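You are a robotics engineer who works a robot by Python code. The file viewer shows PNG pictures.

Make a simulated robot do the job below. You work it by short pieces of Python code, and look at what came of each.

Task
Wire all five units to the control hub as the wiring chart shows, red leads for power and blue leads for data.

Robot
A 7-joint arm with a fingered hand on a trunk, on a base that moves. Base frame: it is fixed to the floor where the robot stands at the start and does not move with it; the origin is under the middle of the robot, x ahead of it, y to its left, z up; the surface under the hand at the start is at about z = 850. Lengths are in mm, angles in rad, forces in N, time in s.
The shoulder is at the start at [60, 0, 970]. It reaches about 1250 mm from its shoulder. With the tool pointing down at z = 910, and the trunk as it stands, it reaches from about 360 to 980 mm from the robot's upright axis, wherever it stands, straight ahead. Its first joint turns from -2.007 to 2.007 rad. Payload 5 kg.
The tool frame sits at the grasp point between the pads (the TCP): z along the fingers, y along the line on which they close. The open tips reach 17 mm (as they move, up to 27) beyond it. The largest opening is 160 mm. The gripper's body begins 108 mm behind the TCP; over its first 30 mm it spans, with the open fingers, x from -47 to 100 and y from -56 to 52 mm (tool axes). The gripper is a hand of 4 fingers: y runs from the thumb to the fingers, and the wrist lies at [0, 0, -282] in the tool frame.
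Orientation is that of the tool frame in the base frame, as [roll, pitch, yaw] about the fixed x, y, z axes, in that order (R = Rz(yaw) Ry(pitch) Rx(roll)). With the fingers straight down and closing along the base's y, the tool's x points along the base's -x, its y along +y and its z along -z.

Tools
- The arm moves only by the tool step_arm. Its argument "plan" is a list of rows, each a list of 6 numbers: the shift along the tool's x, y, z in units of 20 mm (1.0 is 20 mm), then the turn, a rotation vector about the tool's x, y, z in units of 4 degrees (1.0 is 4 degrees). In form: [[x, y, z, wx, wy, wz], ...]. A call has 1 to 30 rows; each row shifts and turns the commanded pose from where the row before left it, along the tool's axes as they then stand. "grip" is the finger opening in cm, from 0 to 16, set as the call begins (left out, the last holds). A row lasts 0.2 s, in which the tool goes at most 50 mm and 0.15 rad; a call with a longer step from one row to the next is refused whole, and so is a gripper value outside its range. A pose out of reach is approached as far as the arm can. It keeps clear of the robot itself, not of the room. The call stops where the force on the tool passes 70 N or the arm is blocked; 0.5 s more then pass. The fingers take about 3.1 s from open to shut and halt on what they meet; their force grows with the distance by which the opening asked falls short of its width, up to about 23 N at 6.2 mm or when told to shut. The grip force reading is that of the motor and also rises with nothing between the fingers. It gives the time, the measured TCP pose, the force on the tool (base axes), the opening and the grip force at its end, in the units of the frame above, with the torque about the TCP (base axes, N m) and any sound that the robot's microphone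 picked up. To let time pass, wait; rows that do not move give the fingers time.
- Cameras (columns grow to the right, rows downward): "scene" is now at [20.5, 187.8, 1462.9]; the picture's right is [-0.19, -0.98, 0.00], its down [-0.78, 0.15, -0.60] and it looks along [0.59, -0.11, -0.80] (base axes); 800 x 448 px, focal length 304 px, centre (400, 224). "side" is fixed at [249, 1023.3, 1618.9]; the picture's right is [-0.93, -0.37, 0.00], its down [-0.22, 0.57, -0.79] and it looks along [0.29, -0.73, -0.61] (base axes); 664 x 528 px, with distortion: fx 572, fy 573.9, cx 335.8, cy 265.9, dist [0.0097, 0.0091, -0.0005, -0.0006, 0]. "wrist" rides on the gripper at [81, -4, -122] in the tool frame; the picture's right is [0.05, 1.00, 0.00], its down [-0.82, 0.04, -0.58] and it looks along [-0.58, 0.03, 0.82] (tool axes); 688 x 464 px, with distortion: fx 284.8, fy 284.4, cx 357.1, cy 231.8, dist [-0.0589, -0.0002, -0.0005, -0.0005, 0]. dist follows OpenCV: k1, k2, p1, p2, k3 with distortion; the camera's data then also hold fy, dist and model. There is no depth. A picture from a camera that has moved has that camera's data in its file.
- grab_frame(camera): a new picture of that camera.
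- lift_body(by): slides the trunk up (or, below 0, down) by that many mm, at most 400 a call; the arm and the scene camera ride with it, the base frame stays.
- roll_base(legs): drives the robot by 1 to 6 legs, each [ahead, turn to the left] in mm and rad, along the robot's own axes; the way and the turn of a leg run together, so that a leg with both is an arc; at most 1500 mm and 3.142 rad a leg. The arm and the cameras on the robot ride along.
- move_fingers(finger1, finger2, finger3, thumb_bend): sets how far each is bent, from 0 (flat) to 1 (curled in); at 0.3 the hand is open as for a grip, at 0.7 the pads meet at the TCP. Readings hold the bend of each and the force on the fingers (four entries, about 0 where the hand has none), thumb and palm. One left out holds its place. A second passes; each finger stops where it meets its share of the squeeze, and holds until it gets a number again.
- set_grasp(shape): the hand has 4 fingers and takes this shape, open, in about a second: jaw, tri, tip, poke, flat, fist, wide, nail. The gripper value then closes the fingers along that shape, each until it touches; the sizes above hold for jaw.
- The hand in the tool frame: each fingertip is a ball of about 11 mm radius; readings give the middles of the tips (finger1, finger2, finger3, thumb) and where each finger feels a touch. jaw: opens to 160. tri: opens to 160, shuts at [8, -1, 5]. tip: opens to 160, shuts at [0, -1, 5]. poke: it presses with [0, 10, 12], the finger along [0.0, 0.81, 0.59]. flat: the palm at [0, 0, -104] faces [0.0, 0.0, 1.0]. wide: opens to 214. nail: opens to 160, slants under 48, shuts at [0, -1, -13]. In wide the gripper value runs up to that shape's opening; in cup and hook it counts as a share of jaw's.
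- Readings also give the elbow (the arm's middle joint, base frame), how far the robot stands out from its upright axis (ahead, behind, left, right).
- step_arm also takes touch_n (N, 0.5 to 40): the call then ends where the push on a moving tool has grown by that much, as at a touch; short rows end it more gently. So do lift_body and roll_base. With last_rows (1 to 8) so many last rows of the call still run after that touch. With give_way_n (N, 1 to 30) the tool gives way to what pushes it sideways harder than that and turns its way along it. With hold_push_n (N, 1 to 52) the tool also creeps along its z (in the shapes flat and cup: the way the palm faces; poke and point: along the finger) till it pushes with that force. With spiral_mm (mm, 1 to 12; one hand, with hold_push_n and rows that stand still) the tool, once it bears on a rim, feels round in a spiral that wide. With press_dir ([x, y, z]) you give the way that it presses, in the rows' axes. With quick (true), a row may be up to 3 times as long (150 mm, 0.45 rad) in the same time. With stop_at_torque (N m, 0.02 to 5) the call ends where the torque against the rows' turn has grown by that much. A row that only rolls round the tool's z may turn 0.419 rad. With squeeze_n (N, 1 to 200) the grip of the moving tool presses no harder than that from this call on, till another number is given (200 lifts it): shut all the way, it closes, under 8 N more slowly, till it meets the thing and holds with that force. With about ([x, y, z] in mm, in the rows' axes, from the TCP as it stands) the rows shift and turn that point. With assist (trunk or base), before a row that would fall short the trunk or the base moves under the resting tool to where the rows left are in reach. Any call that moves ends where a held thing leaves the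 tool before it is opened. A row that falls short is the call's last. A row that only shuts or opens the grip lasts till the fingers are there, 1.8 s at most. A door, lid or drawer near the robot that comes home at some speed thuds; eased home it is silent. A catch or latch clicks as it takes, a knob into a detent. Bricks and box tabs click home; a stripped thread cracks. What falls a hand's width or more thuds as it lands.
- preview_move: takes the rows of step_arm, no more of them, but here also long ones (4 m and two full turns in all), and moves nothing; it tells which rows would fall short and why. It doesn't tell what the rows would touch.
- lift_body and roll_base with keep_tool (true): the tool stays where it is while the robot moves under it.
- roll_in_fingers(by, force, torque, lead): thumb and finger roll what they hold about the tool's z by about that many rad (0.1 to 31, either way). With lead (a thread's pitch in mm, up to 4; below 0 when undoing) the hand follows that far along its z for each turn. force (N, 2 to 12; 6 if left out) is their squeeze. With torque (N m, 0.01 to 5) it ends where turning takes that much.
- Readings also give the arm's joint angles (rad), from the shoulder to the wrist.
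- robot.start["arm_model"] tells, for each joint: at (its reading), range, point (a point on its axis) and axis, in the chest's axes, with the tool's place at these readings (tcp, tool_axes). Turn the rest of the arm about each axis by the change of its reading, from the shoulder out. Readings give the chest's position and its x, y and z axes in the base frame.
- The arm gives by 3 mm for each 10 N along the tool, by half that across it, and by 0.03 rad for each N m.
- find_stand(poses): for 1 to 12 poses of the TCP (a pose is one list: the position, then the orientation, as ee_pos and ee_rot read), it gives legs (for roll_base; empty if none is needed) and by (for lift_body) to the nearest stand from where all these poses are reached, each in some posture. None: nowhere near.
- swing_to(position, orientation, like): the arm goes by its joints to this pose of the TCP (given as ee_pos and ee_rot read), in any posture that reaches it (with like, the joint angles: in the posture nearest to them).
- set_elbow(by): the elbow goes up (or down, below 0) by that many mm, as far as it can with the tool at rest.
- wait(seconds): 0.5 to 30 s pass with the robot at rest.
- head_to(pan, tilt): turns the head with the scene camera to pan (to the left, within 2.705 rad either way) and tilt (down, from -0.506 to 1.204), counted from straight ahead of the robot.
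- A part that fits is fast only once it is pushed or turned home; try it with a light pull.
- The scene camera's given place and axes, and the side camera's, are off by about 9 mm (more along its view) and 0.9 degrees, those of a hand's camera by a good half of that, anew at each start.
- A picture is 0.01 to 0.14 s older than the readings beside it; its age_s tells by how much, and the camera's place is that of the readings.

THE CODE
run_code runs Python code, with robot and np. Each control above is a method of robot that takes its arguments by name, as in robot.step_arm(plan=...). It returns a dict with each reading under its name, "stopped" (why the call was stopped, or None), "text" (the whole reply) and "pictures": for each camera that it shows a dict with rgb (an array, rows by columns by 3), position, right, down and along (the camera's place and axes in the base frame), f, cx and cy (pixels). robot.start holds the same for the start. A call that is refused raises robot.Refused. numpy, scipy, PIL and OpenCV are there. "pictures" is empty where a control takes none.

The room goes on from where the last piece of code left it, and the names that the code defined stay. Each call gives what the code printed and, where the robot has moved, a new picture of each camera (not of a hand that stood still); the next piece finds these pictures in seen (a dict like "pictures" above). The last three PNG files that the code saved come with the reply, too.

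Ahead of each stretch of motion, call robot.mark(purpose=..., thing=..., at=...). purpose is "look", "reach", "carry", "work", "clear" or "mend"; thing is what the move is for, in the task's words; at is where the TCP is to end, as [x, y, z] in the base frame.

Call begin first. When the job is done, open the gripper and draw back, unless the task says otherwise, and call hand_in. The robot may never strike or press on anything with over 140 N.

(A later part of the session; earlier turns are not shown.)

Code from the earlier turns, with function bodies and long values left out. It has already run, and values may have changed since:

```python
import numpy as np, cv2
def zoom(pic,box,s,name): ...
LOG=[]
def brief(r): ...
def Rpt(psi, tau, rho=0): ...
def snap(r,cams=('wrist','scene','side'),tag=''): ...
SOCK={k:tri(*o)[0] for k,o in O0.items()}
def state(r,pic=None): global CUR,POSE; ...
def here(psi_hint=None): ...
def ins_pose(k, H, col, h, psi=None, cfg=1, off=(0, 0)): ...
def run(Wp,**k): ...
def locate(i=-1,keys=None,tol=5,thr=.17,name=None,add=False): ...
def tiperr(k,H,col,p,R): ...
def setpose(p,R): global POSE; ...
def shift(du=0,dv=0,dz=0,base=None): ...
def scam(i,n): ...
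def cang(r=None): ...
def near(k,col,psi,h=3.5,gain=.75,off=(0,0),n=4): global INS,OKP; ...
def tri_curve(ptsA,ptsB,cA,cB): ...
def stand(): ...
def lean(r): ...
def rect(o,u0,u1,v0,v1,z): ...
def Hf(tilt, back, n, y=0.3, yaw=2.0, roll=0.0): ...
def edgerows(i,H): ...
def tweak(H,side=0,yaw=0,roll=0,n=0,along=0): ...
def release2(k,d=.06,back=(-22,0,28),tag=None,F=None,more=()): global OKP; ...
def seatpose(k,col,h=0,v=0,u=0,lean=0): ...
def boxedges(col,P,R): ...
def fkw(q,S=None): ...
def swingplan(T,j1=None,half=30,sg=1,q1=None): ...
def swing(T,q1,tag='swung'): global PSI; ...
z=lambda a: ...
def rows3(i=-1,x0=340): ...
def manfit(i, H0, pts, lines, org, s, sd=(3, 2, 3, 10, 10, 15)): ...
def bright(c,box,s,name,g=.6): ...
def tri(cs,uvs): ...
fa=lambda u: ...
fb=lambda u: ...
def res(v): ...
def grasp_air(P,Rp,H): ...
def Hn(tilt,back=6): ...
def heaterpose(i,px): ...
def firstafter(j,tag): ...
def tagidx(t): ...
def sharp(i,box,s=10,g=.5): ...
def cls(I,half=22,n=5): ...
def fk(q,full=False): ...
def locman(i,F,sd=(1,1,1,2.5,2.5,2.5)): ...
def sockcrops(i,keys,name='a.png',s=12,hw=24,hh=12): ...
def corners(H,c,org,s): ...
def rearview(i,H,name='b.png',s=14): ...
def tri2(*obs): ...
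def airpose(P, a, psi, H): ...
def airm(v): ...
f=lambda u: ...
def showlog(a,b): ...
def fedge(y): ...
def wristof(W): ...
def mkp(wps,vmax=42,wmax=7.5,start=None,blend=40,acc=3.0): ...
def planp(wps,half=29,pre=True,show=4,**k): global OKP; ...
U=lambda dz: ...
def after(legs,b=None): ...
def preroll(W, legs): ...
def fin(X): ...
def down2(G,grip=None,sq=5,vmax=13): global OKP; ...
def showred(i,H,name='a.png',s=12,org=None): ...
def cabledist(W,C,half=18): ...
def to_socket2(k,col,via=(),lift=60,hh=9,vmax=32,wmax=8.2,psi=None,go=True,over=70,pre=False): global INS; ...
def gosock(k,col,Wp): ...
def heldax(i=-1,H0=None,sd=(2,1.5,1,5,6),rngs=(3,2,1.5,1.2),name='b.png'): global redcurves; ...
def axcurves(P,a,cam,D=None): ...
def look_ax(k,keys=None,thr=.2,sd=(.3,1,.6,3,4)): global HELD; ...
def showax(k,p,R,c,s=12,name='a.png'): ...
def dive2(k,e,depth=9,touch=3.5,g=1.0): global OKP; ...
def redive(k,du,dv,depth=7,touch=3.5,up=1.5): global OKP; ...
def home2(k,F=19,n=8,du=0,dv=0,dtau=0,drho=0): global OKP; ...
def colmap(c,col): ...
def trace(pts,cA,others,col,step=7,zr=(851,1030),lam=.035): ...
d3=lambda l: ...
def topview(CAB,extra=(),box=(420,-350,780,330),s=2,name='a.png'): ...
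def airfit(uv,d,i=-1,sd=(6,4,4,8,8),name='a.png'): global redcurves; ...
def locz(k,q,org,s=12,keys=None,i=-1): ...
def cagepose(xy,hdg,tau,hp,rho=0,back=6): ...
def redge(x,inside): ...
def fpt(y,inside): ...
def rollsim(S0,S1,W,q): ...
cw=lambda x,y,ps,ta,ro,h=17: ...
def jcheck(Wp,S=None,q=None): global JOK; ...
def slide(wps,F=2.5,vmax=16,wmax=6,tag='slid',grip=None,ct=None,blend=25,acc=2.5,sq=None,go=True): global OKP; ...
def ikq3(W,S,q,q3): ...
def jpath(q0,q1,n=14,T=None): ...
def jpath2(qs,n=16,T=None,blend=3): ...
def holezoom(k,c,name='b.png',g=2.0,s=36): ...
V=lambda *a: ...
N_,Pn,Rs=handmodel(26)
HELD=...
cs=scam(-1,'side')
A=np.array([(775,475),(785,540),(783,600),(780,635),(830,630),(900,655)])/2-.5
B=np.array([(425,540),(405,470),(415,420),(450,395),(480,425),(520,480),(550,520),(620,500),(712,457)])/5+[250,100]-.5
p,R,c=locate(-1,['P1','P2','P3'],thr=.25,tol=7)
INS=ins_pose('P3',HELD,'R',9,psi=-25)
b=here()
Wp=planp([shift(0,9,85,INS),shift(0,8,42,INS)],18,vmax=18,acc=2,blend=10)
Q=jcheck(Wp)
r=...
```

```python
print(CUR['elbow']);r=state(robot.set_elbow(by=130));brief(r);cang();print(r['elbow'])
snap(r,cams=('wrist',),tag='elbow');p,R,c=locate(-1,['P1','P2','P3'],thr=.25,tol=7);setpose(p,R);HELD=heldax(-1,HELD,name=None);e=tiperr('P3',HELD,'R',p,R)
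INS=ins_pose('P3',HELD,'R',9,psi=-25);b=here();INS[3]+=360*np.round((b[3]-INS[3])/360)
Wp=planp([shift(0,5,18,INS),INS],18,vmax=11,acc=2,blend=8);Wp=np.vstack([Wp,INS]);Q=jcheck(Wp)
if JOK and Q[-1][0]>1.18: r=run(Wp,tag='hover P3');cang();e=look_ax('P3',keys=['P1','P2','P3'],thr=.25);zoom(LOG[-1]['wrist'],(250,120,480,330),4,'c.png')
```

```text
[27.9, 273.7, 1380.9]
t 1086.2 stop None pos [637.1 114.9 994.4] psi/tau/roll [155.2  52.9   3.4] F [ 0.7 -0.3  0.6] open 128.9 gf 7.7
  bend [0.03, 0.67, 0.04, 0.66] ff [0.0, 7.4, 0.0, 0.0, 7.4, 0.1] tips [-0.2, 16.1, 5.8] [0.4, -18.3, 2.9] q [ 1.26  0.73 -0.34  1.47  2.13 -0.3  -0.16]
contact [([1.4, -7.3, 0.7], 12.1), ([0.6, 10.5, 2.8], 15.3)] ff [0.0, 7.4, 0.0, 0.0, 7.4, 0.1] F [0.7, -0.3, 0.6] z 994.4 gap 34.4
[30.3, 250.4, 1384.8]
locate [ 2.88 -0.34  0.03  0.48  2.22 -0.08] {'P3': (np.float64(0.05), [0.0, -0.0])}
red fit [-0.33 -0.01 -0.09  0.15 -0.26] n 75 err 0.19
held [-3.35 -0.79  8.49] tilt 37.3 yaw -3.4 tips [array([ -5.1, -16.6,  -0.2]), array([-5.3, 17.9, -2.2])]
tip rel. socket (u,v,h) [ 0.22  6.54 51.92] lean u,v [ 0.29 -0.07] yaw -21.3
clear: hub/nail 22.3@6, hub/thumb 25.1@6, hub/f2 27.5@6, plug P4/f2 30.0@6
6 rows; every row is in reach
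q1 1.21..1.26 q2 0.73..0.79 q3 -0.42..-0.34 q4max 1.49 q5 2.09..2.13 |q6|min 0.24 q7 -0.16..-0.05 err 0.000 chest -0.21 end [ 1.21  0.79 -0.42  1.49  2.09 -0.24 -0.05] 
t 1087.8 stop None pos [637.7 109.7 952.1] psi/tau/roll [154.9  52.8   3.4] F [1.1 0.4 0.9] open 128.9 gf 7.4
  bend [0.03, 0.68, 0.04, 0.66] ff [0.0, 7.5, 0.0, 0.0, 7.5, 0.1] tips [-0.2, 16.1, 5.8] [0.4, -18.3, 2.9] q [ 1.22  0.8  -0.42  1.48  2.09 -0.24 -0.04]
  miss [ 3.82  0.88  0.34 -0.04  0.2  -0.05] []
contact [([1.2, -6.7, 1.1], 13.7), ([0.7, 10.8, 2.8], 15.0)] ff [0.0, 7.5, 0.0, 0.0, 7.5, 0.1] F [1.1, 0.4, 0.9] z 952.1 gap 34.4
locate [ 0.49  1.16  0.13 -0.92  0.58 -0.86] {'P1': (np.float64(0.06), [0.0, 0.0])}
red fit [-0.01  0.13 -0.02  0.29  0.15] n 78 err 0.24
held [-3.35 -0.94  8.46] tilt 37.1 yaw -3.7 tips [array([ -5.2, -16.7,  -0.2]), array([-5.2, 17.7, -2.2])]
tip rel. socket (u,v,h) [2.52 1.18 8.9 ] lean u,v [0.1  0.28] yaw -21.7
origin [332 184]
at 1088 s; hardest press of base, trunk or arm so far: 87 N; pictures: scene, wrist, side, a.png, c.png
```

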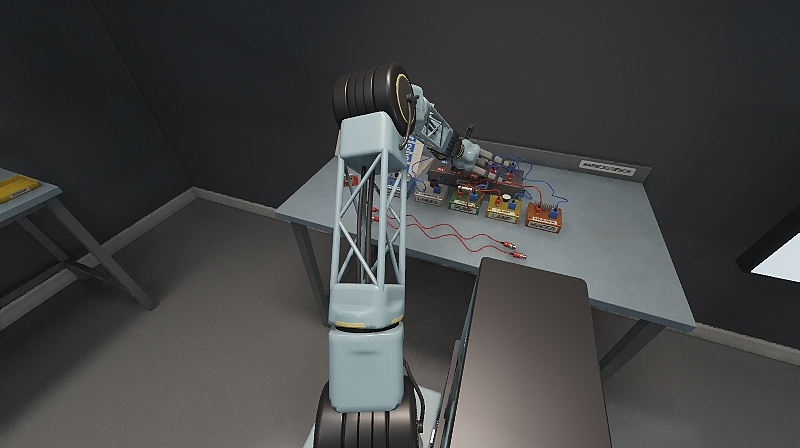

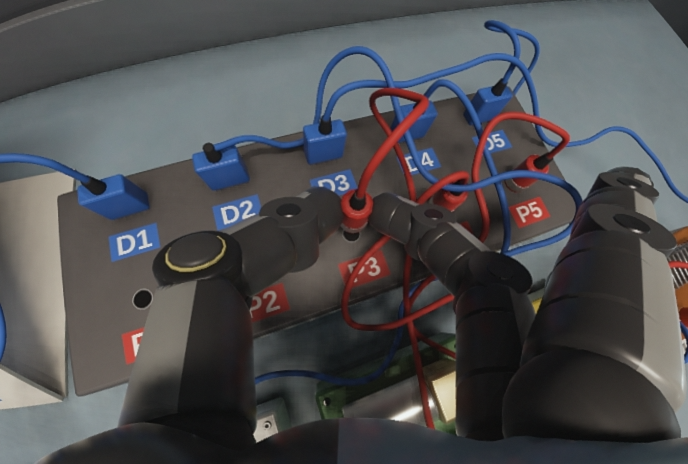

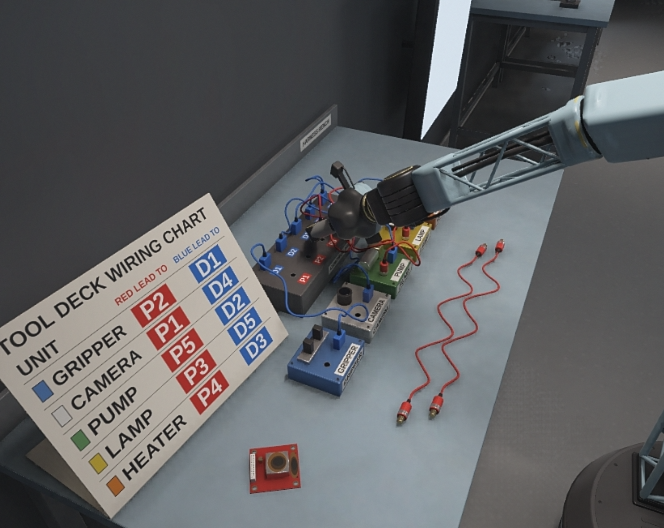

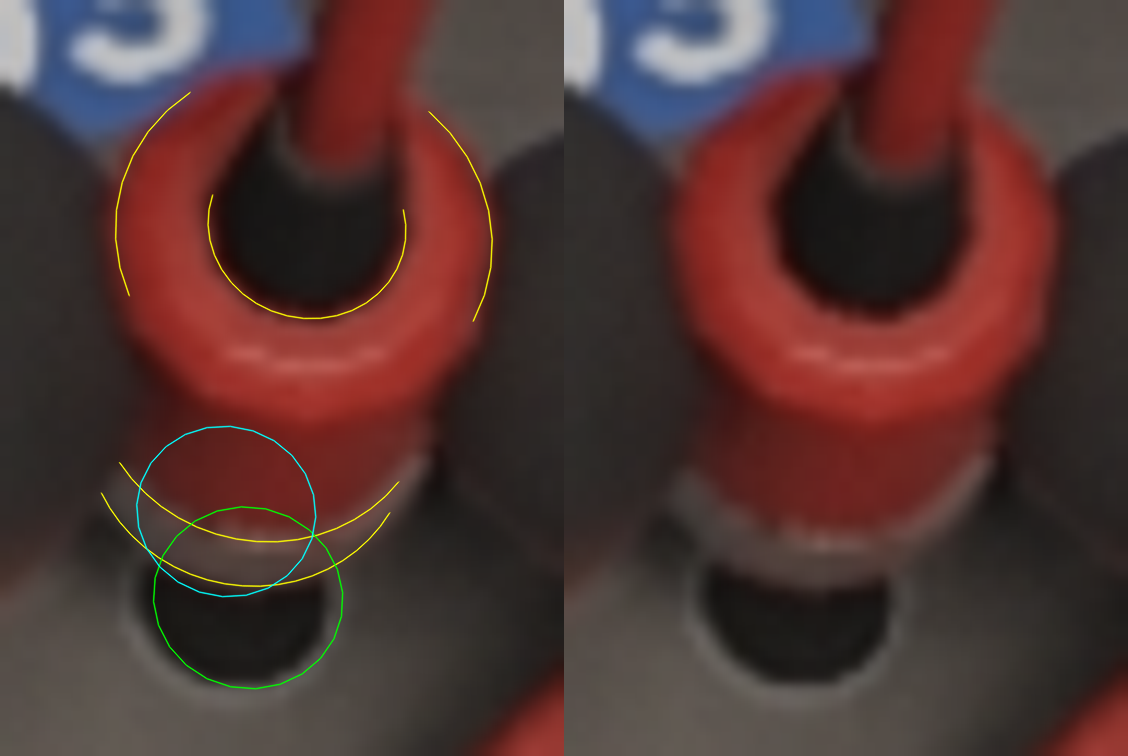

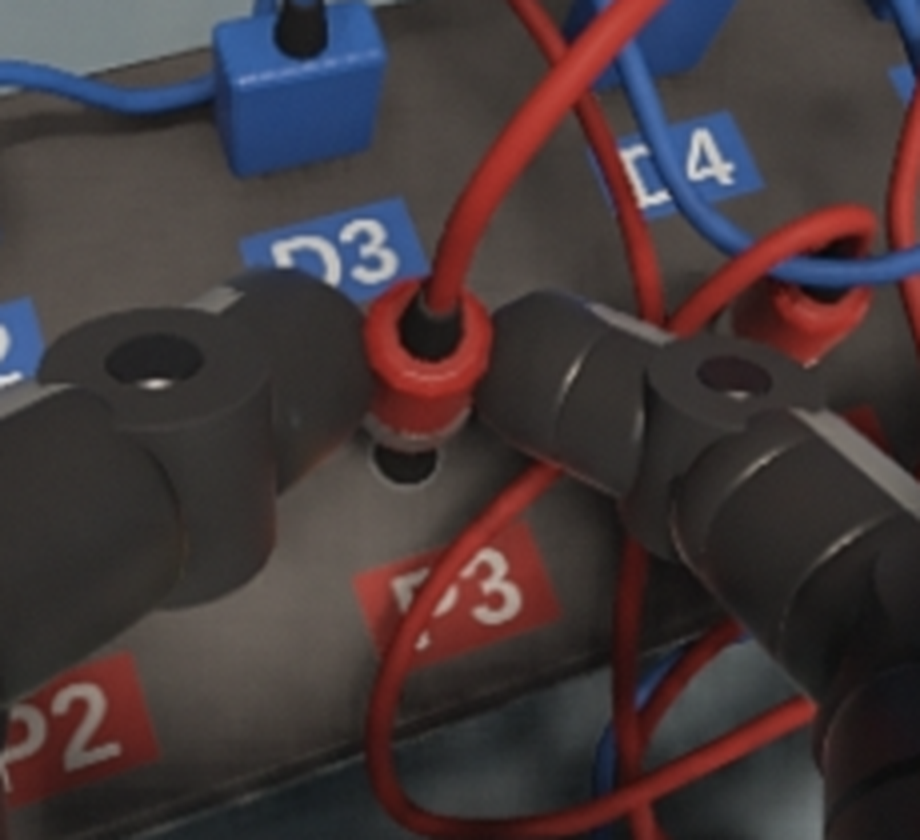

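```python
p,R,c=locz('P3',(233,595),np.array([332,184]),s=12,keys=['P1']);e=tiperr('P3',HELD,'R',p,R)
r=near('P3','R',-25,h=3.2);cang()
e=look_ax('P3',keys=['P1','P2'],thr=.25);p0,R0,c0=locate(-1,['P1','P2'],thr=.25);o=holezoom('P3',c0)
```

```text
['P1', 'P3']
locman [ 1.15  1.05 -0.68 -1.47  0.94  0.48] [-0.1 -0.   0.1  0.1]
tip rel. socket (u,v,h) [2.09 0.66 9.75] lean u,v [0.08 0.29] yaw -21.8
correction [-1.6 -0.3 -6.4  0.1  0.   0.3] [(np.float64(3.4), 'hub', 'nail'), (np.float64(24.9), 'plug P4', 'f2'), (np.float64(25.8), 'feat p', 'f3')]
t 1089.2 stop None pos [635.7 109.7 945.9] psi/tau/roll [154.9  52.5   3.7] F [0.7 0.1 0. ] open 128.9 gf 8.3
  bend [0.03, 0.67, 0.04, 0.66] ff [0.1, 7.5, 0.1, 0.1, 7.4, 0.1] tips [-0.2, 16.1, 5.8] [0.4, -18.3, 2.9] q [ 1.21  0.8  -0.42  1.49  2.08 -0.24 -0.04]
  miss [-0.49  3.04  0.11 -0.1  -0.34  0.01] []
contact [([1.5, -7.2, 0.8], 13.3), ([0.5, 9.7, 3.1], 17.9)] ff [0.1, 7.5, 0.1, 0.1, 7.4, 0.1] F [0.7, 0.1, 0.0] z 945.9 gap 34.4
locate [ 1.2   0.01  0.88  0.16  1.65 -0.21] {'P1': (np.float64(0.06), [0.0, -0.0])}
red fit [-0.03 -0.12  0.09 -0.72 -0.54] n 76 err 0.15
held [-3.25 -0.77  8.55] tilt 37.7 yaw -3.0 tips [array([ -5. , -16.6,  -0.3]), array([-5.4, 17.8, -2.2])]
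tip rel. socket (u,v,h) [-0.96  0.91  2.65] lean u,v [-0.11 -0.85] yaw -21.8
origin [333 184]
locate [ 1.2   0.01  0.88  0.16  1.65 -0.21] {'P1': (np.float64(0.06), [0.0, -0.0])}
org [338 212] centre [506.15 486.92]
at 1089 s; hardest press of base, trunk or arm so far: 87 N; pictures: scene, wrist, side, a.png, b.png
```

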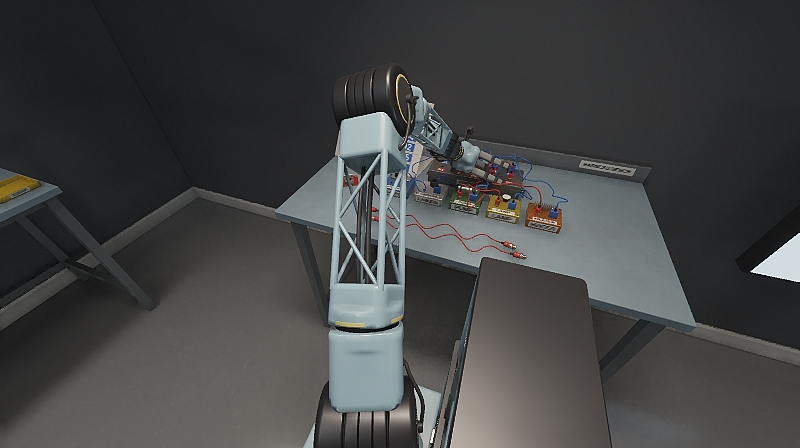

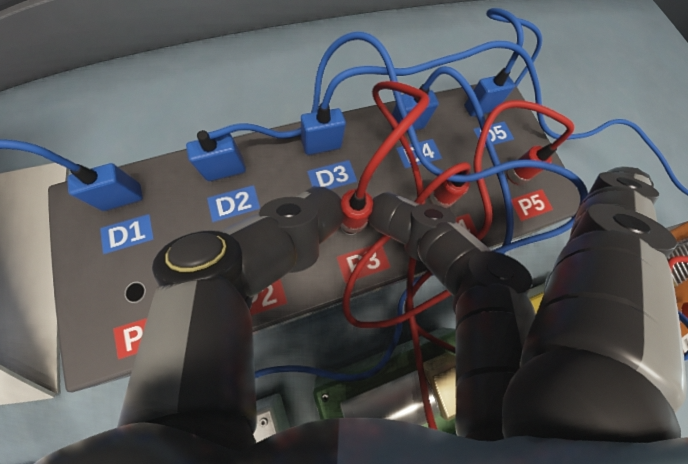

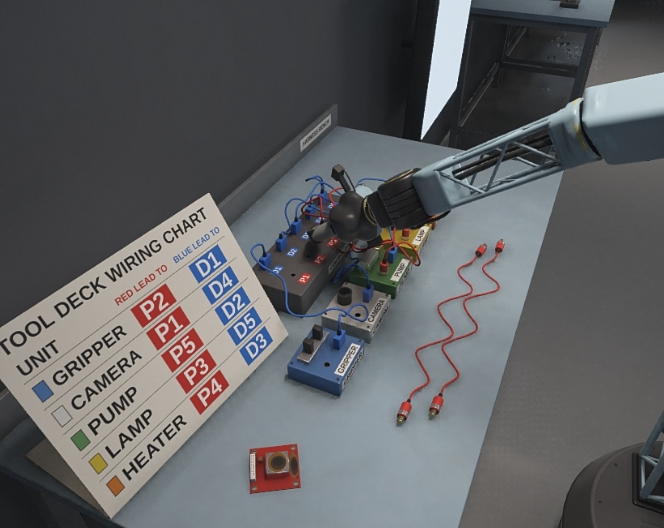

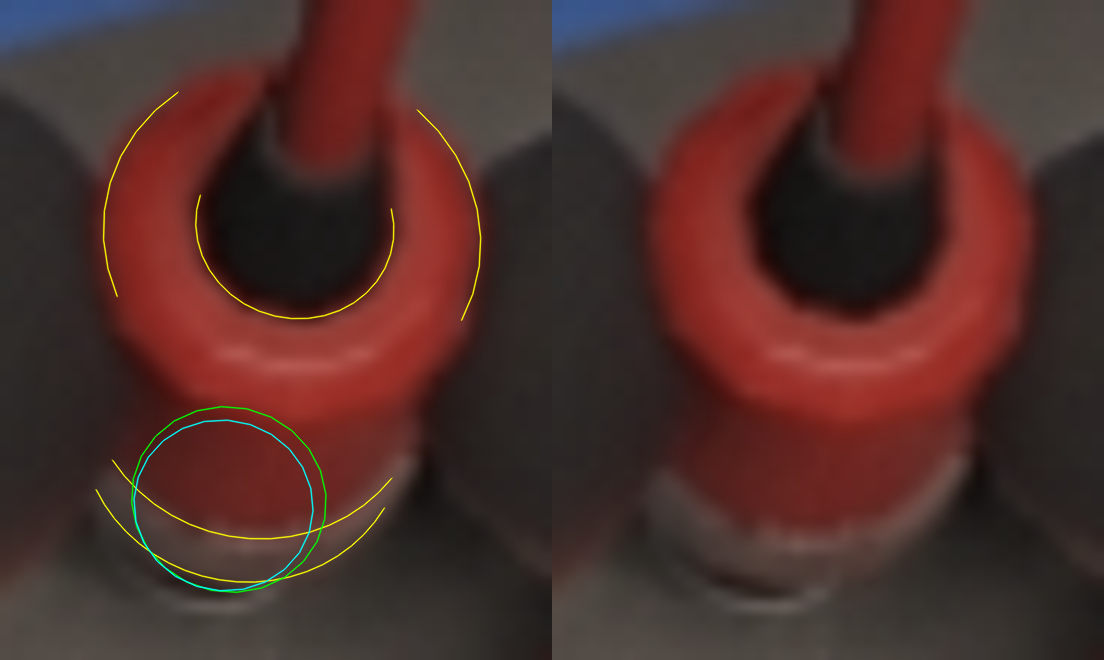

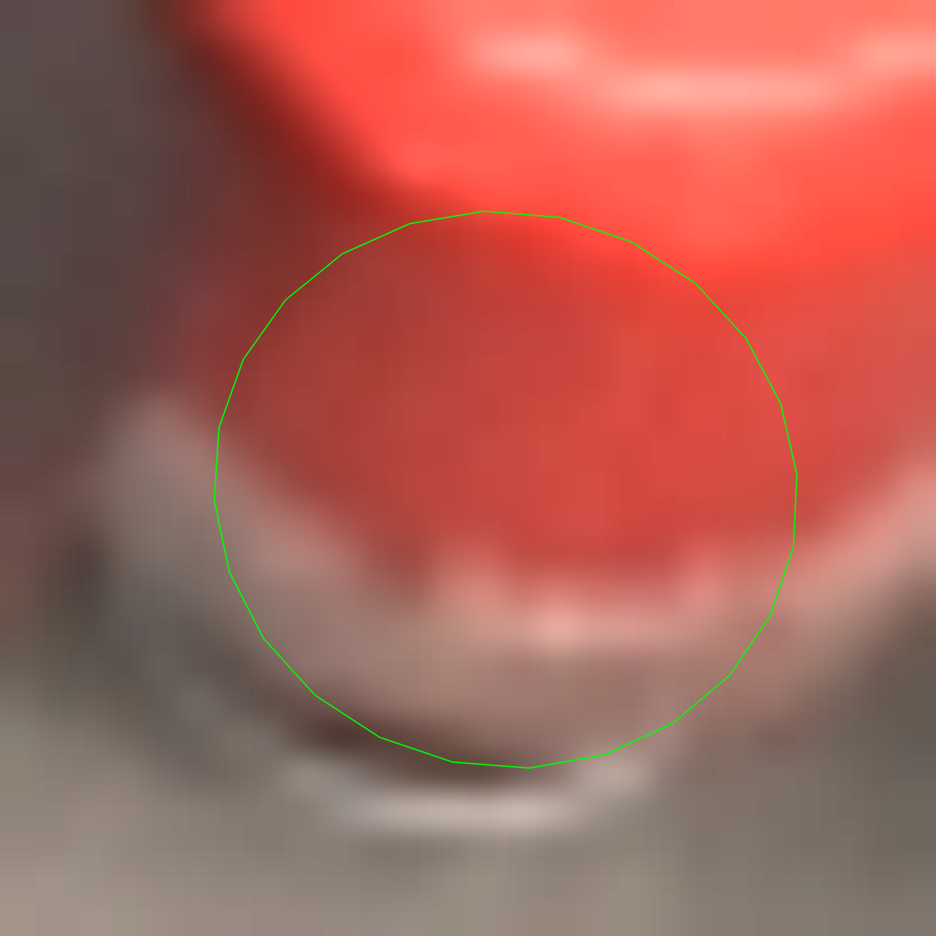

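```python
p,R,c=locz('P3',(458,505),o,s=36,keys=['P1']);e=tiperr('P3',HELD,'R',p,R)
e=dive2('P3',e,depth=9,touch=3.0)
```

```text
['P1', 'P3']
locman [ 1.92 -0.24 -0.15  0.35  2.06 -0.49] [-0.   0.   0.1 -0.1]
tip rel. socket (u,v,h) [-1.22  0.29  3.79] lean u,v [-0.11 -0.88] yaw -21.8
t 1091.2 stop stopped in row 8: the force on the tool changed by as much as was asked; the commanded pose now lies on the row's line, as far along as the tool got pos [637.2 108.7 941.1] psi/tau/roll [154.8  52.5   3.7] F [-0.3  0.5 -0.1] open 128.8 gf 6.9
  bend [0.03, 0.68, 0.04, 0.67] ff [0.1, 7.1, 0.1, 0.1, 7.7, 0.1] tips [-0.2, 16.1, 5.8] [0.4, -18.3, 2.9] q [ 1.21  0.81 -0.42  1.49  2.08 -0.24 -0.03]
  miss [ 1.71  1.59  8.03  0.01 -0.1  -0.24] []
contact [([2.6, -7.9, 1.2], 19.9), ([0.4, 10.1, 3.3], 18.2)] ff [0.1, 7.1, 0.1, 0.1, 7.7, 0.1] F [-0.3, 0.5, -0.1] z 941.1 gap 34.4
moved [ 1.6 -0.9 -4.8] -> h -1.0
locate [ 2.09  0.73  1.04 -0.43  2.1  -0.81] {'P1': (np.float64(0.08), [0.0, 0.0])}
tip rel. socket (u,v,h) [ 0.3  -0.43 -1.45] lean u,v [-0.17 -0.73] yaw -21.8
origin [333 184]
at 1091 s; hardest press of base, trunk or arm so far: 87 N; pictures: scene, wrist, side, a.png
```

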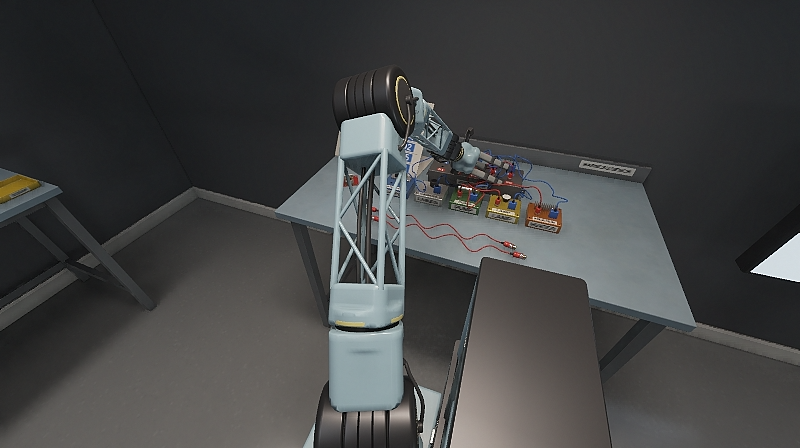

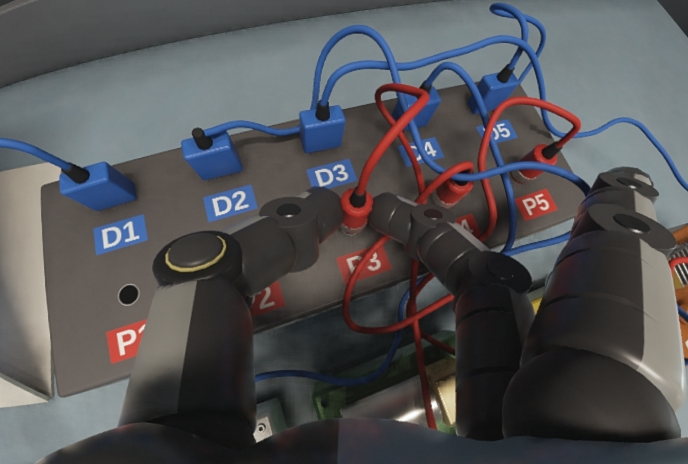

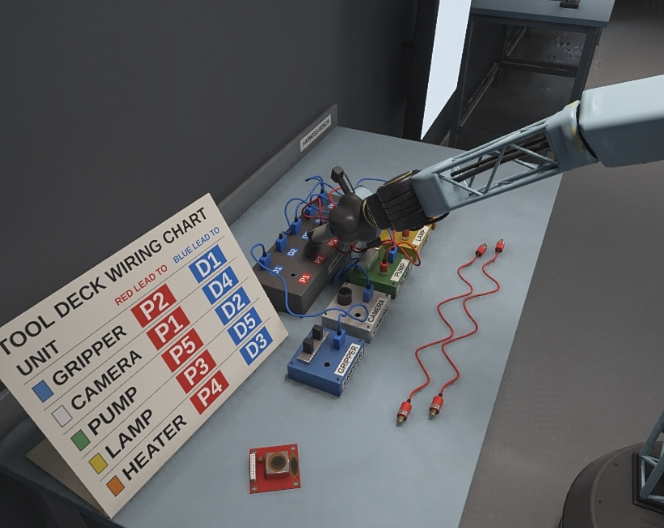

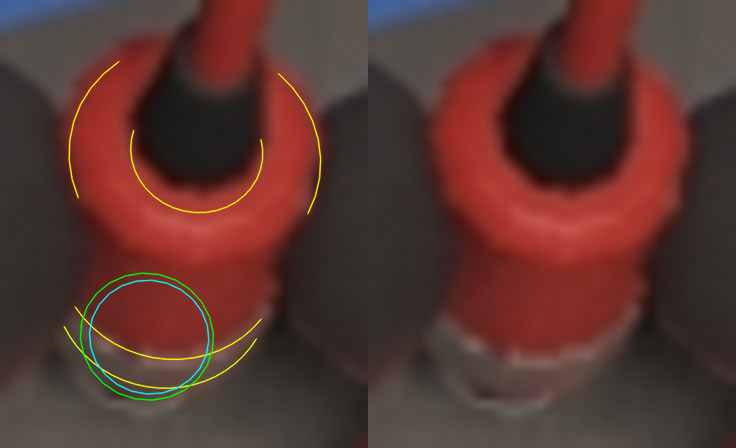

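```python
Hs=[heldax(-1,tweak(HELD,along=al,n=nn),sd=(1.5,1,1.5,3,5),rngs=(3,2,1.5,1.2),name='b.png' if al==-1 else None) for al,nn in((0,0),(-2,1),(-1,.8))]
p0,R0,c0=locate(-1,['P1','P2'],thr=.25);o=holezoom('P3',c0,'a.png')
for H_ in Hs: tiperr('P3',H_,'R',p0,R0)
```

```text
red fit [-0.05  0.2   0.46  1.24  4.42] n 71 err 0.23
held [-3.11 -1.06  8.62] tilt 33.2 yaw -4.2 tips [array([ -5.2, -16.8,  -0.8]), array([-4.8, 17.6, -2.9])]
red fit [ 0.   -0.43 -0.26 -2.35 -0.68] n 64 err 0.17
held [-1.21 -0.15  7.95] tilt 38.4 yaw -0.7 tips [array([ -2.3, -16.2,  -1.1]), array([-4.2, 18.2, -3. ])]
red fit [-0.18 -0.45  0.2  -2.34 -0.5 ] n 66 err 0.21
held [-1.71 -0.13  8.66] tilt 38.2 yaw -0.7 tips [array([ -3.1, -16.2,  -1.3]), array([-5. , 18.2, -3.2])]
origin [333 180]
locate [ 2.09  0.73  1.04 -0.43  2.1  -0.81] {'P1': (np.float64(0.08), [0.0, 0.0])}
org [337 212] centre [515.96 502.43]
tip rel. socket (u,v,h) [-0.97  0.95 -1.33] lean u,v [-3.81  2.06] yaw -22.1
tip rel. socket (u,v,h) [ 0.73 -2.18  0.61] lean u,v [-0.41 -3.16] yaw -21.8
tip rel. socket (u,v,h) [ 0.88 -2.31 -0.22] lean u,v [-0.58 -3.09] yaw -21.8
at 1091 s; hardest press of base, trunk or arm so far: 87 N; pictures: b.png, a.png
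```

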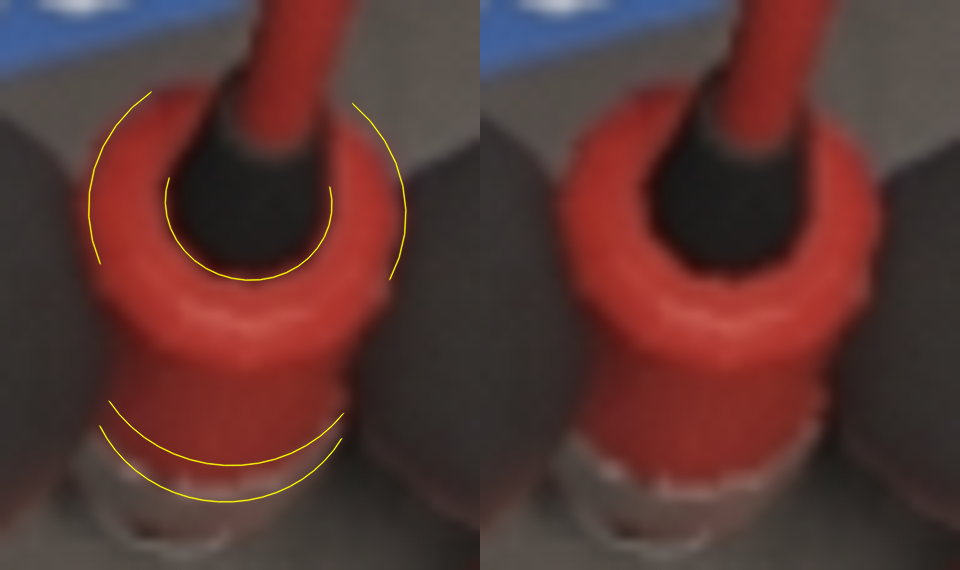

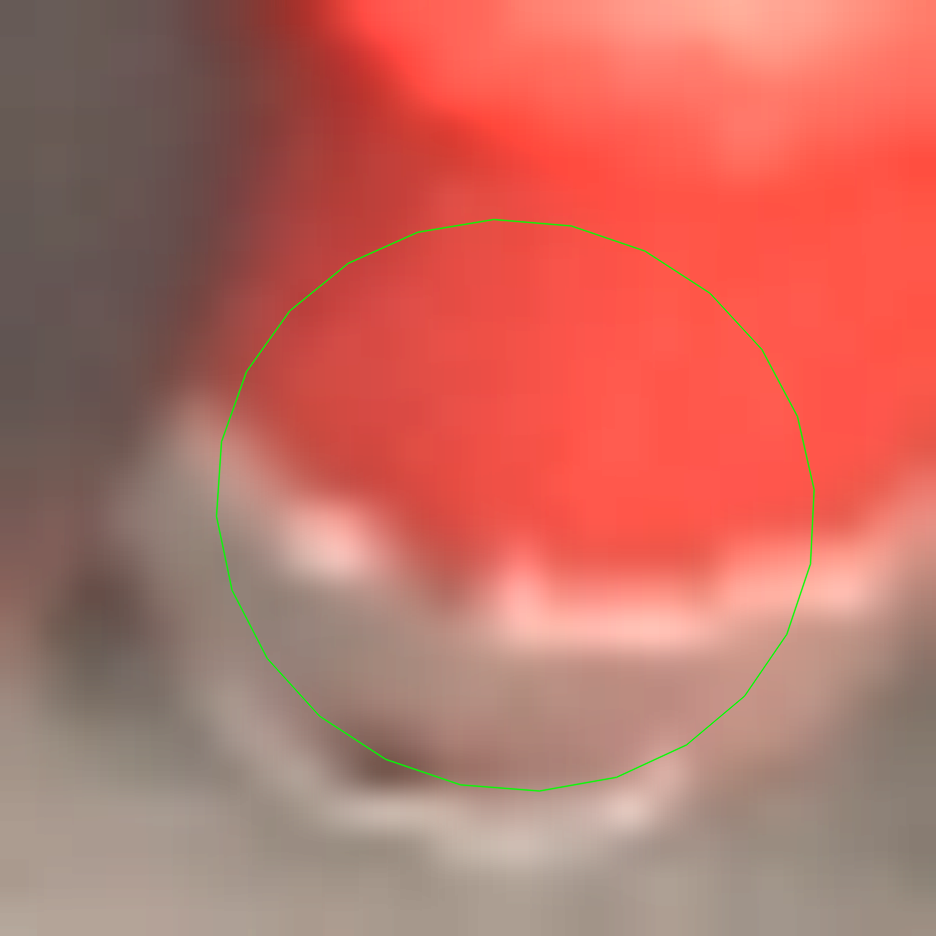

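```python
p,R,c=locz('P3',(495,522),o,s=36,keys=['P1'])
for k_,(al,yw) in enumerate(((0,0),(-1.5,2))):
    H_=heldax(-1,tweak(Hs[0],along=al,yaw=yw),sd=(1.5,1,1.5,4,5),rngs=(1.5,1.2,1),name='ab'[k_]+'.png');tiperr('P3',H_,'R',p,R)
```

```text
['P1', 'P3']
locman [ 2.3   0.49  0.5  -0.11  2.76 -1.81] [ 0.1  0.1  0.1 -0.1]
red fit [0.12 0.01 0.06 0.16 0.04] n 68 err 0.21
held [-3.18 -1.09  8.74] tilt 33.2 yaw -4.4 tips [array([ -5.4, -16.8,  -0.8]), array([-4.9, 17.6, -2.9])]
origin [331 181]
tip rel. socket (u,v,h) [-0.89  0.74 -0.83] lean u,v [-3.8   2.17] yaw -22.1
red fit [ 0.59  0.   -0.36  1.96 -0.39] n 67 err 0.19
held [-2.52 -1.06  7.83] tilt 33.6 yaw -4.2 tips [array([ -4.3, -16.9,  -0.4]), array([-3.9, 17.6, -2.5])]
origin [331 181]
tip rel. socket (u,v,h) [-1.03  0.75  0.23] lean u,v [-3.47  1.82] yaw -22.0
at 1091 s; hardest press of base, trunk or arm so far: 87 N; pictures: a.png, b.png
```

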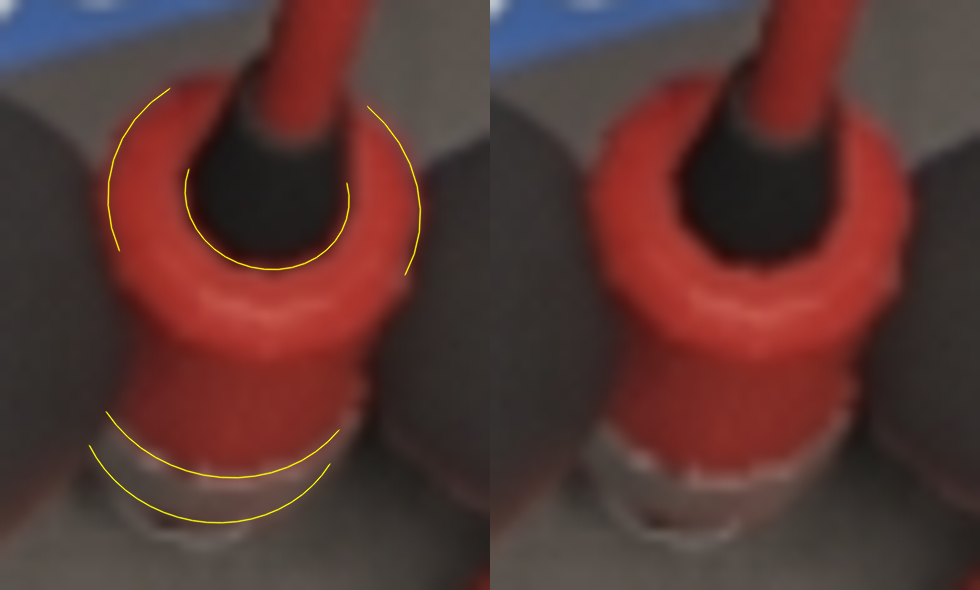

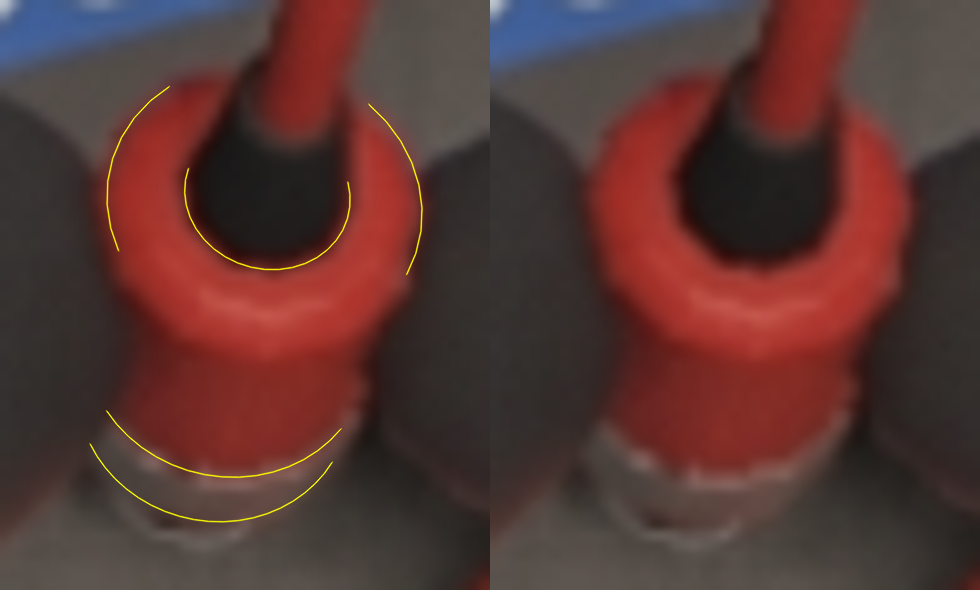

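```python
HELD=H_;setpose(p,R);e=tiperr('P3',HELD,'R',p,R)
T=ins_pose('P3',HELD,'R',e[2],psi=-25,off=(-.6,.7));b=here();T[3]+=360*np.round((b[3]-T[3])/360);print(np.round(T-b,1))
W=np.array([b,b+.4*(T-b),b+.85*(T-b),T]+[T-U(z_) for z_ in np.arange(.8,9,1.2)]);OKP=True;z0=CUR['ee_pos']
r=run(W,tag='in P3',touch_n=3);cang();print('moved',np.array(r['ee_pos'])-z0)
p,R,c=locate(-1,['P1','P2'],thr=.25);setpose(p,R);H_=heldax(-1,HELD,sd=(1.5,1,1.5,4,5),rngs=(2,1.5,1.2,1),name='b.png');tiperr('P3',H_,'R',p,R)
```

```text
tip rel. socket (u,v,h) [-1.03  0.75  0.23] lean u,v [-3.47  1.82] yaw -22.0
[-1.4  1.  -0.3  0.   3.9  0.4]
t 1093.8 stop stopped in row 6: the force on the tool changed by as much as was asked; the commanded pose now lies on the row's line, as far along as the tool got pos [634.5 110.2 940.7] psi/tau/roll [155.   56.1   3.9] F [-1.2  0.2  0.9] open 128.7 gf 7.5
  bend [0.03, 0.68, 0.04, 0.67] ff [0.1, 7.9, 0.0, 0.0, 7.2, 0.0] tips [-0.2, 16.1, 5.8] [0.4, -18.3, 2.9] q [ 1.32  0.78 -0.23  1.53  1.55 -0.35  0.41]
  miss [ 0.97  3.57  6.77  0.15 -0.16 -0.42] []
contact [([1.8, -8.0, 1.1], 14.8), ([1.1, 10.3, 3.6], 20.1)] ff [0.1, 7.9, 0.0, 0.0, 7.2, 0.0] F [-1.2, 0.2, 0.9] z 940.7 gap 34.4
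moved [-2.7  1.5 -0.4]
locate [ 1.65  0.74  0.92 -0.46  1.82 -0.76] {'P1': (np.float64(0.06), [0.0, 0.0])}
red fit [-0.06 -0.16  0.12 -1.08 -0.54] n 72 err 0.22
held [-2.4  -0.84  7.93] tilt 34.2 yaw -3.1 tips [array([ -3.9, -16.7,  -0.5]), array([-4.2, 17.7, -2.6])]
origin [332 181]
tip rel. socket (u,v,h) [-0.85  2.   -1.89] lean u,v [ 0.05 -0.85] yaw -21.5
at 1094 s; hardest press of base, trunk or arm so far: 87 N; pictures: scene, wrist, side, b.png
```

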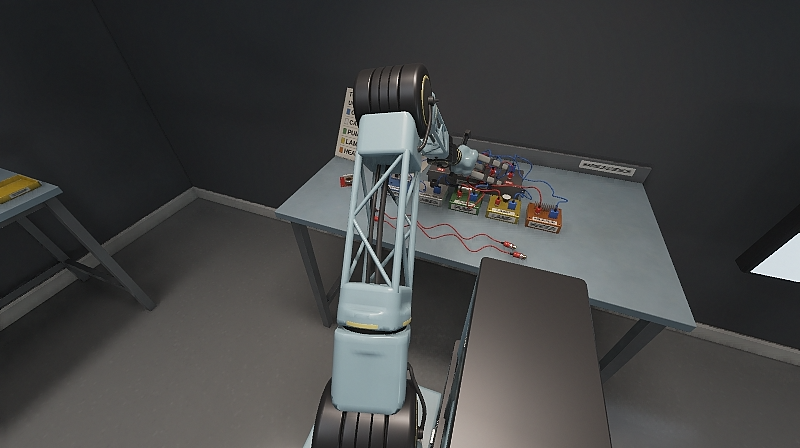

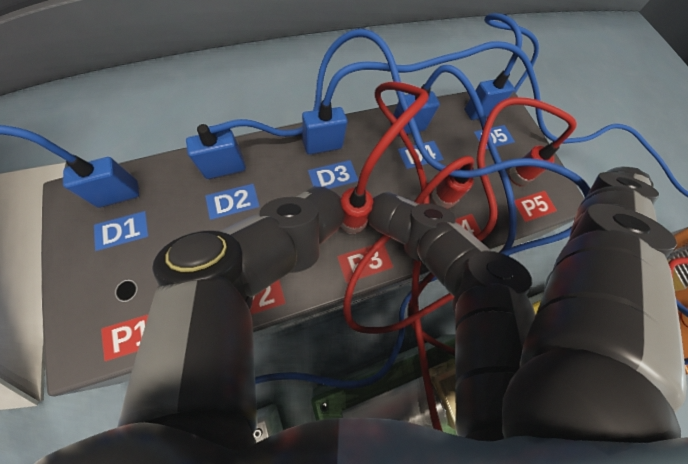

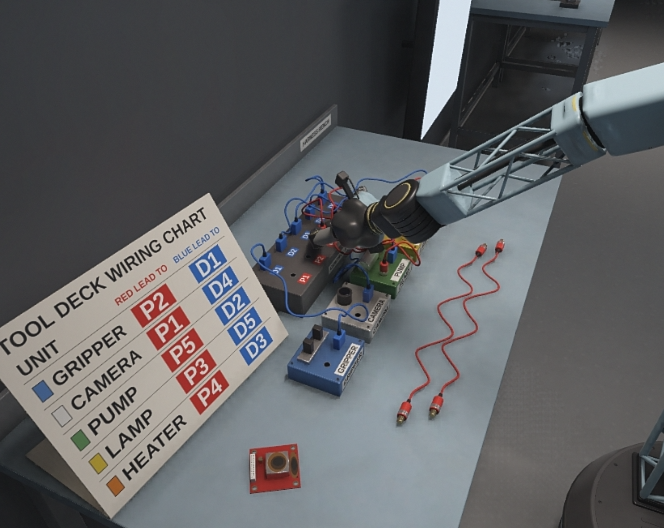

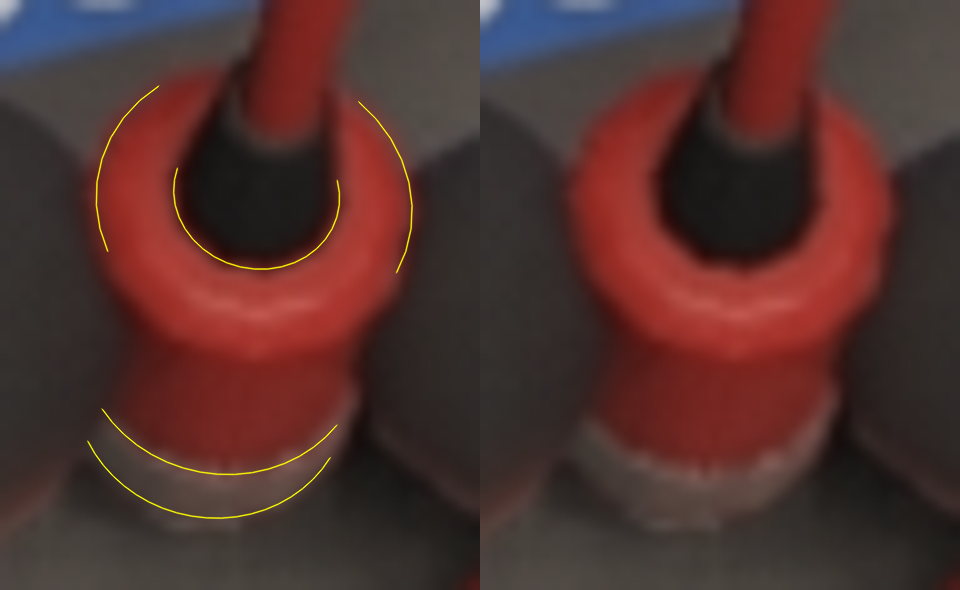

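```python
o=holezoom('P3',c,'a.png',g=2.2);HELD=H_;showax('P3',p,R,c,name='b.png')
print(CUR['ft_torque'],CUR['force'])
for i in(331,330):
    cc_=LOG[i]['wrist']
zoom(LOG[331]['wrist'],(342,190,390,250),14,'c.png')
```

```text
org [340 210] centre [513.18 519.69]
origin [333 182]
[-0.07, 0.02, 0.03] [-1.2, 0.2, 0.9]
at 1094 s; hardest press of base, trunk or arm so far: 87 N; pictures: a.png, b.png, c.png
```

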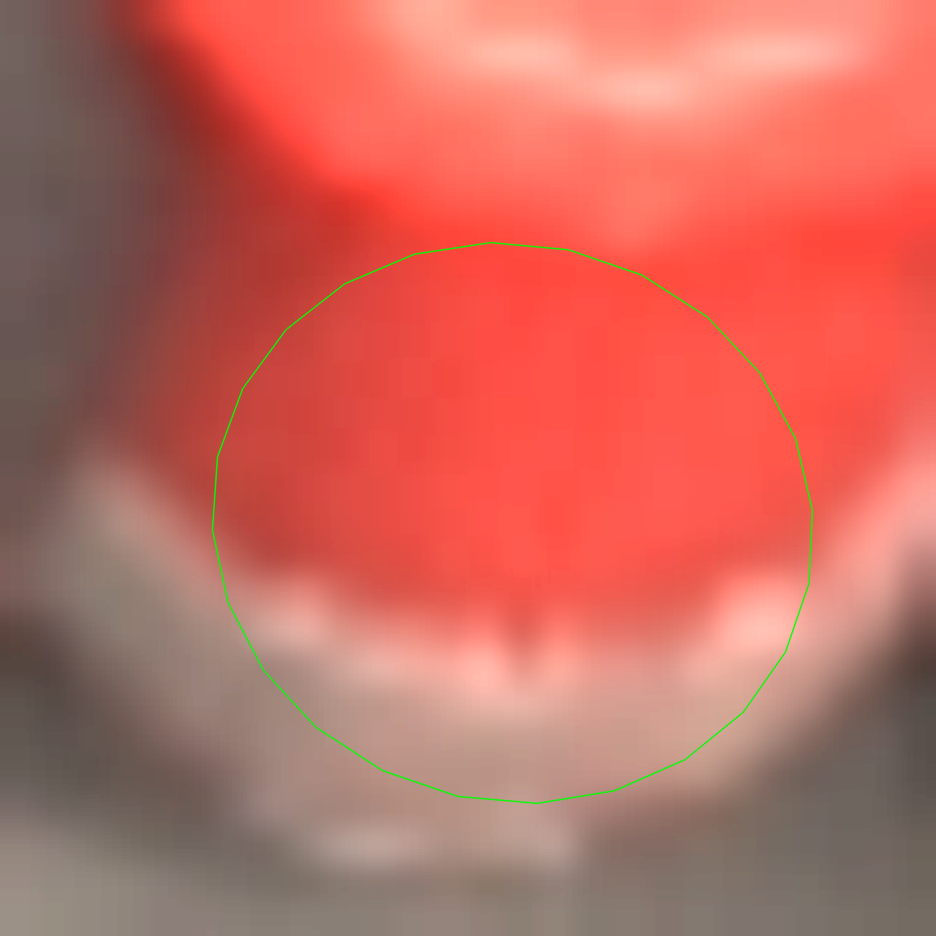

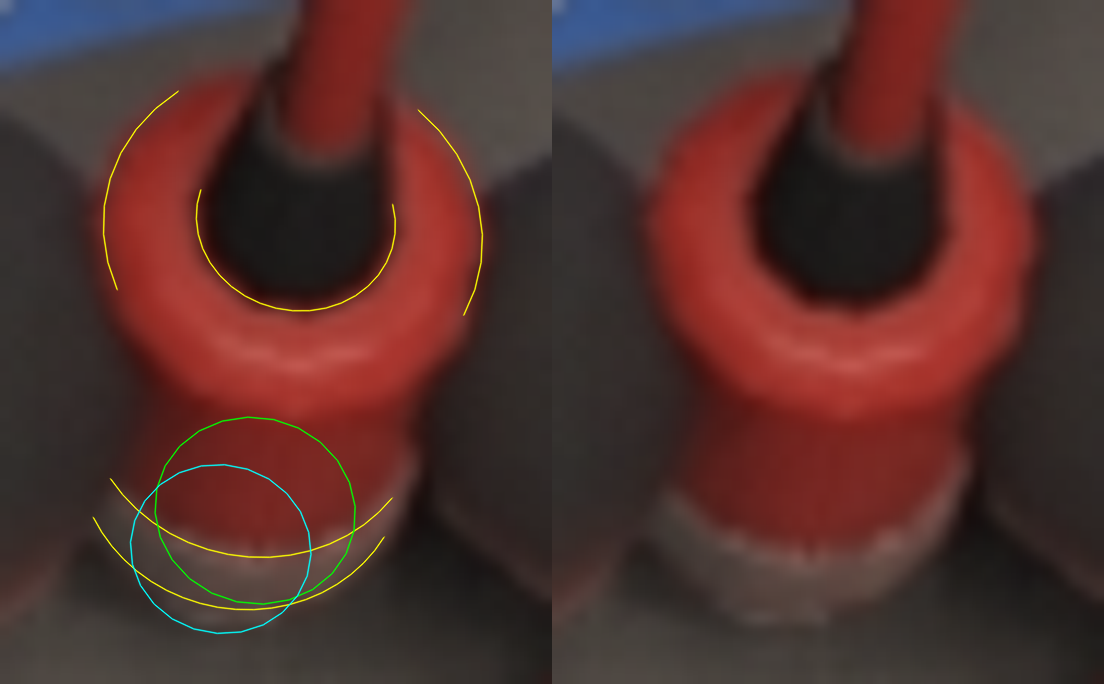

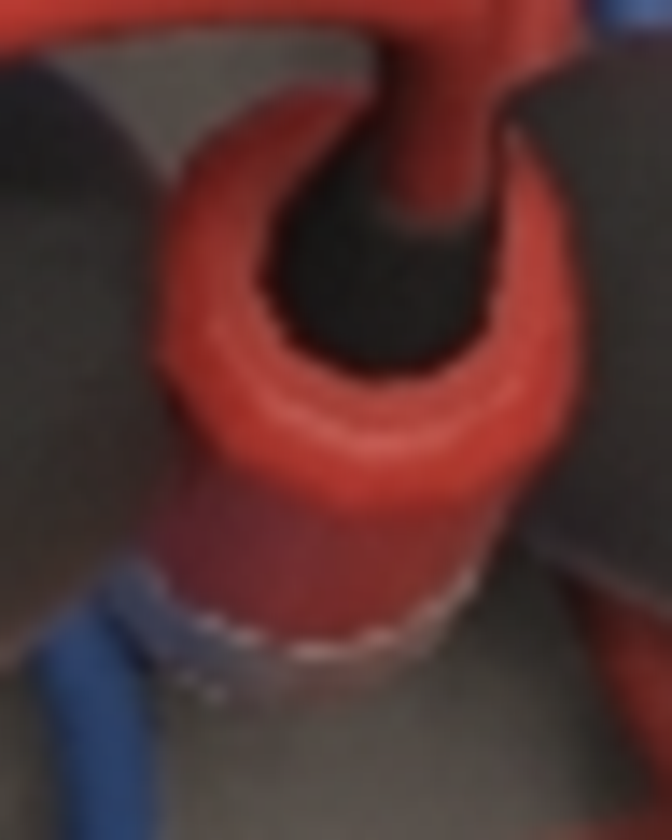

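```python
p,R,c=locz('P3',(465,522),o,s=36,keys=['P1']);e=tiperr('P3',HELD,'R',p,R)
b=here();T=shift(-e[0]-.2,-e[1]+.2,3.0,b);OKP=True
r=run(np.array([b,shift(0,0,2.2,b),T+(T-b)*[.3,.3,0,0,0,0],T,T]),tag='near P3');cang()
e=look_ax('P3',keys=['P1','P2'],thr=.25);p0,R0,c0=locate(-1,['P1','P2'],thr=.25);o=holezoom('P3',c0)
```

```text
['P1', 'P3']
locman [ 2.27  0.63  0.03 -0.73  2.51  0.13] [-0.  -0.   0.1  0. ]
tip rel. socket (u,v,h) [-1.32  1.48 -0.96] lean u,v [ 0.04 -0.86] yaw -21.6
t 1094.6 stop None pos [634.5 108.7 945. ] psi/tau/roll [155.1  56.1   3.9] F [ 0.4  0.4 -0.1] open 128.7 gf 7.4
  bend [0.03, 0.68, 0.04, 0.67] ff [0.0, 7.5, 0.0, 0.1, 7.5, 0.0] tips [-0.2, 16.1, 5.8] [0.4, -18.3, 2.9] q [ 1.32  0.78 -0.23  1.53  1.56 -0.34  0.39]
  miss [-0.41  3.1   0.45  0.02  0.06 -0.06] []
contact [([1.6, -8.4, 1.2], 13.4), ([0.9, 9.9, 3.4], 19.6)] ff [0.0, 7.5, 0.0, 0.1, 7.5, 0.0] F [0.4, 0.4, -0.1] z 945.0 gap 34.4
locate [ 1.33 -0.57  1.24  0.72  1.89  0.2 ] {'P1': (np.float64(0.06), [0.0, -0.0])}
red fit [ 0.    0.18 -0.05  0.99  0.29] n 77 err 0.25
held [-2.43 -1.07  7.86] tilt 33.9 yaw -4.1 tips [array([ -4.2, -16.9,  -0.5]), array([-3.9, 17.6, -2.5])]
tip rel. socket (u,v,h) [-0.26  1.93  1.76] lean u,v [0.22 0.09] yaw -21.6
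origin [332 182]
locate [ 1.33 -0.57  1.24  0.72  1.89  0.2 ] {'P1': (np.float64(0.06), [0.0, -0.0])}
org [339 214] centre [497.42 492.17]
at 1095 s; hardest press of base, trunk or arm so far: 87 N; pictures: scene, wrist, side, a.png, b.png
```

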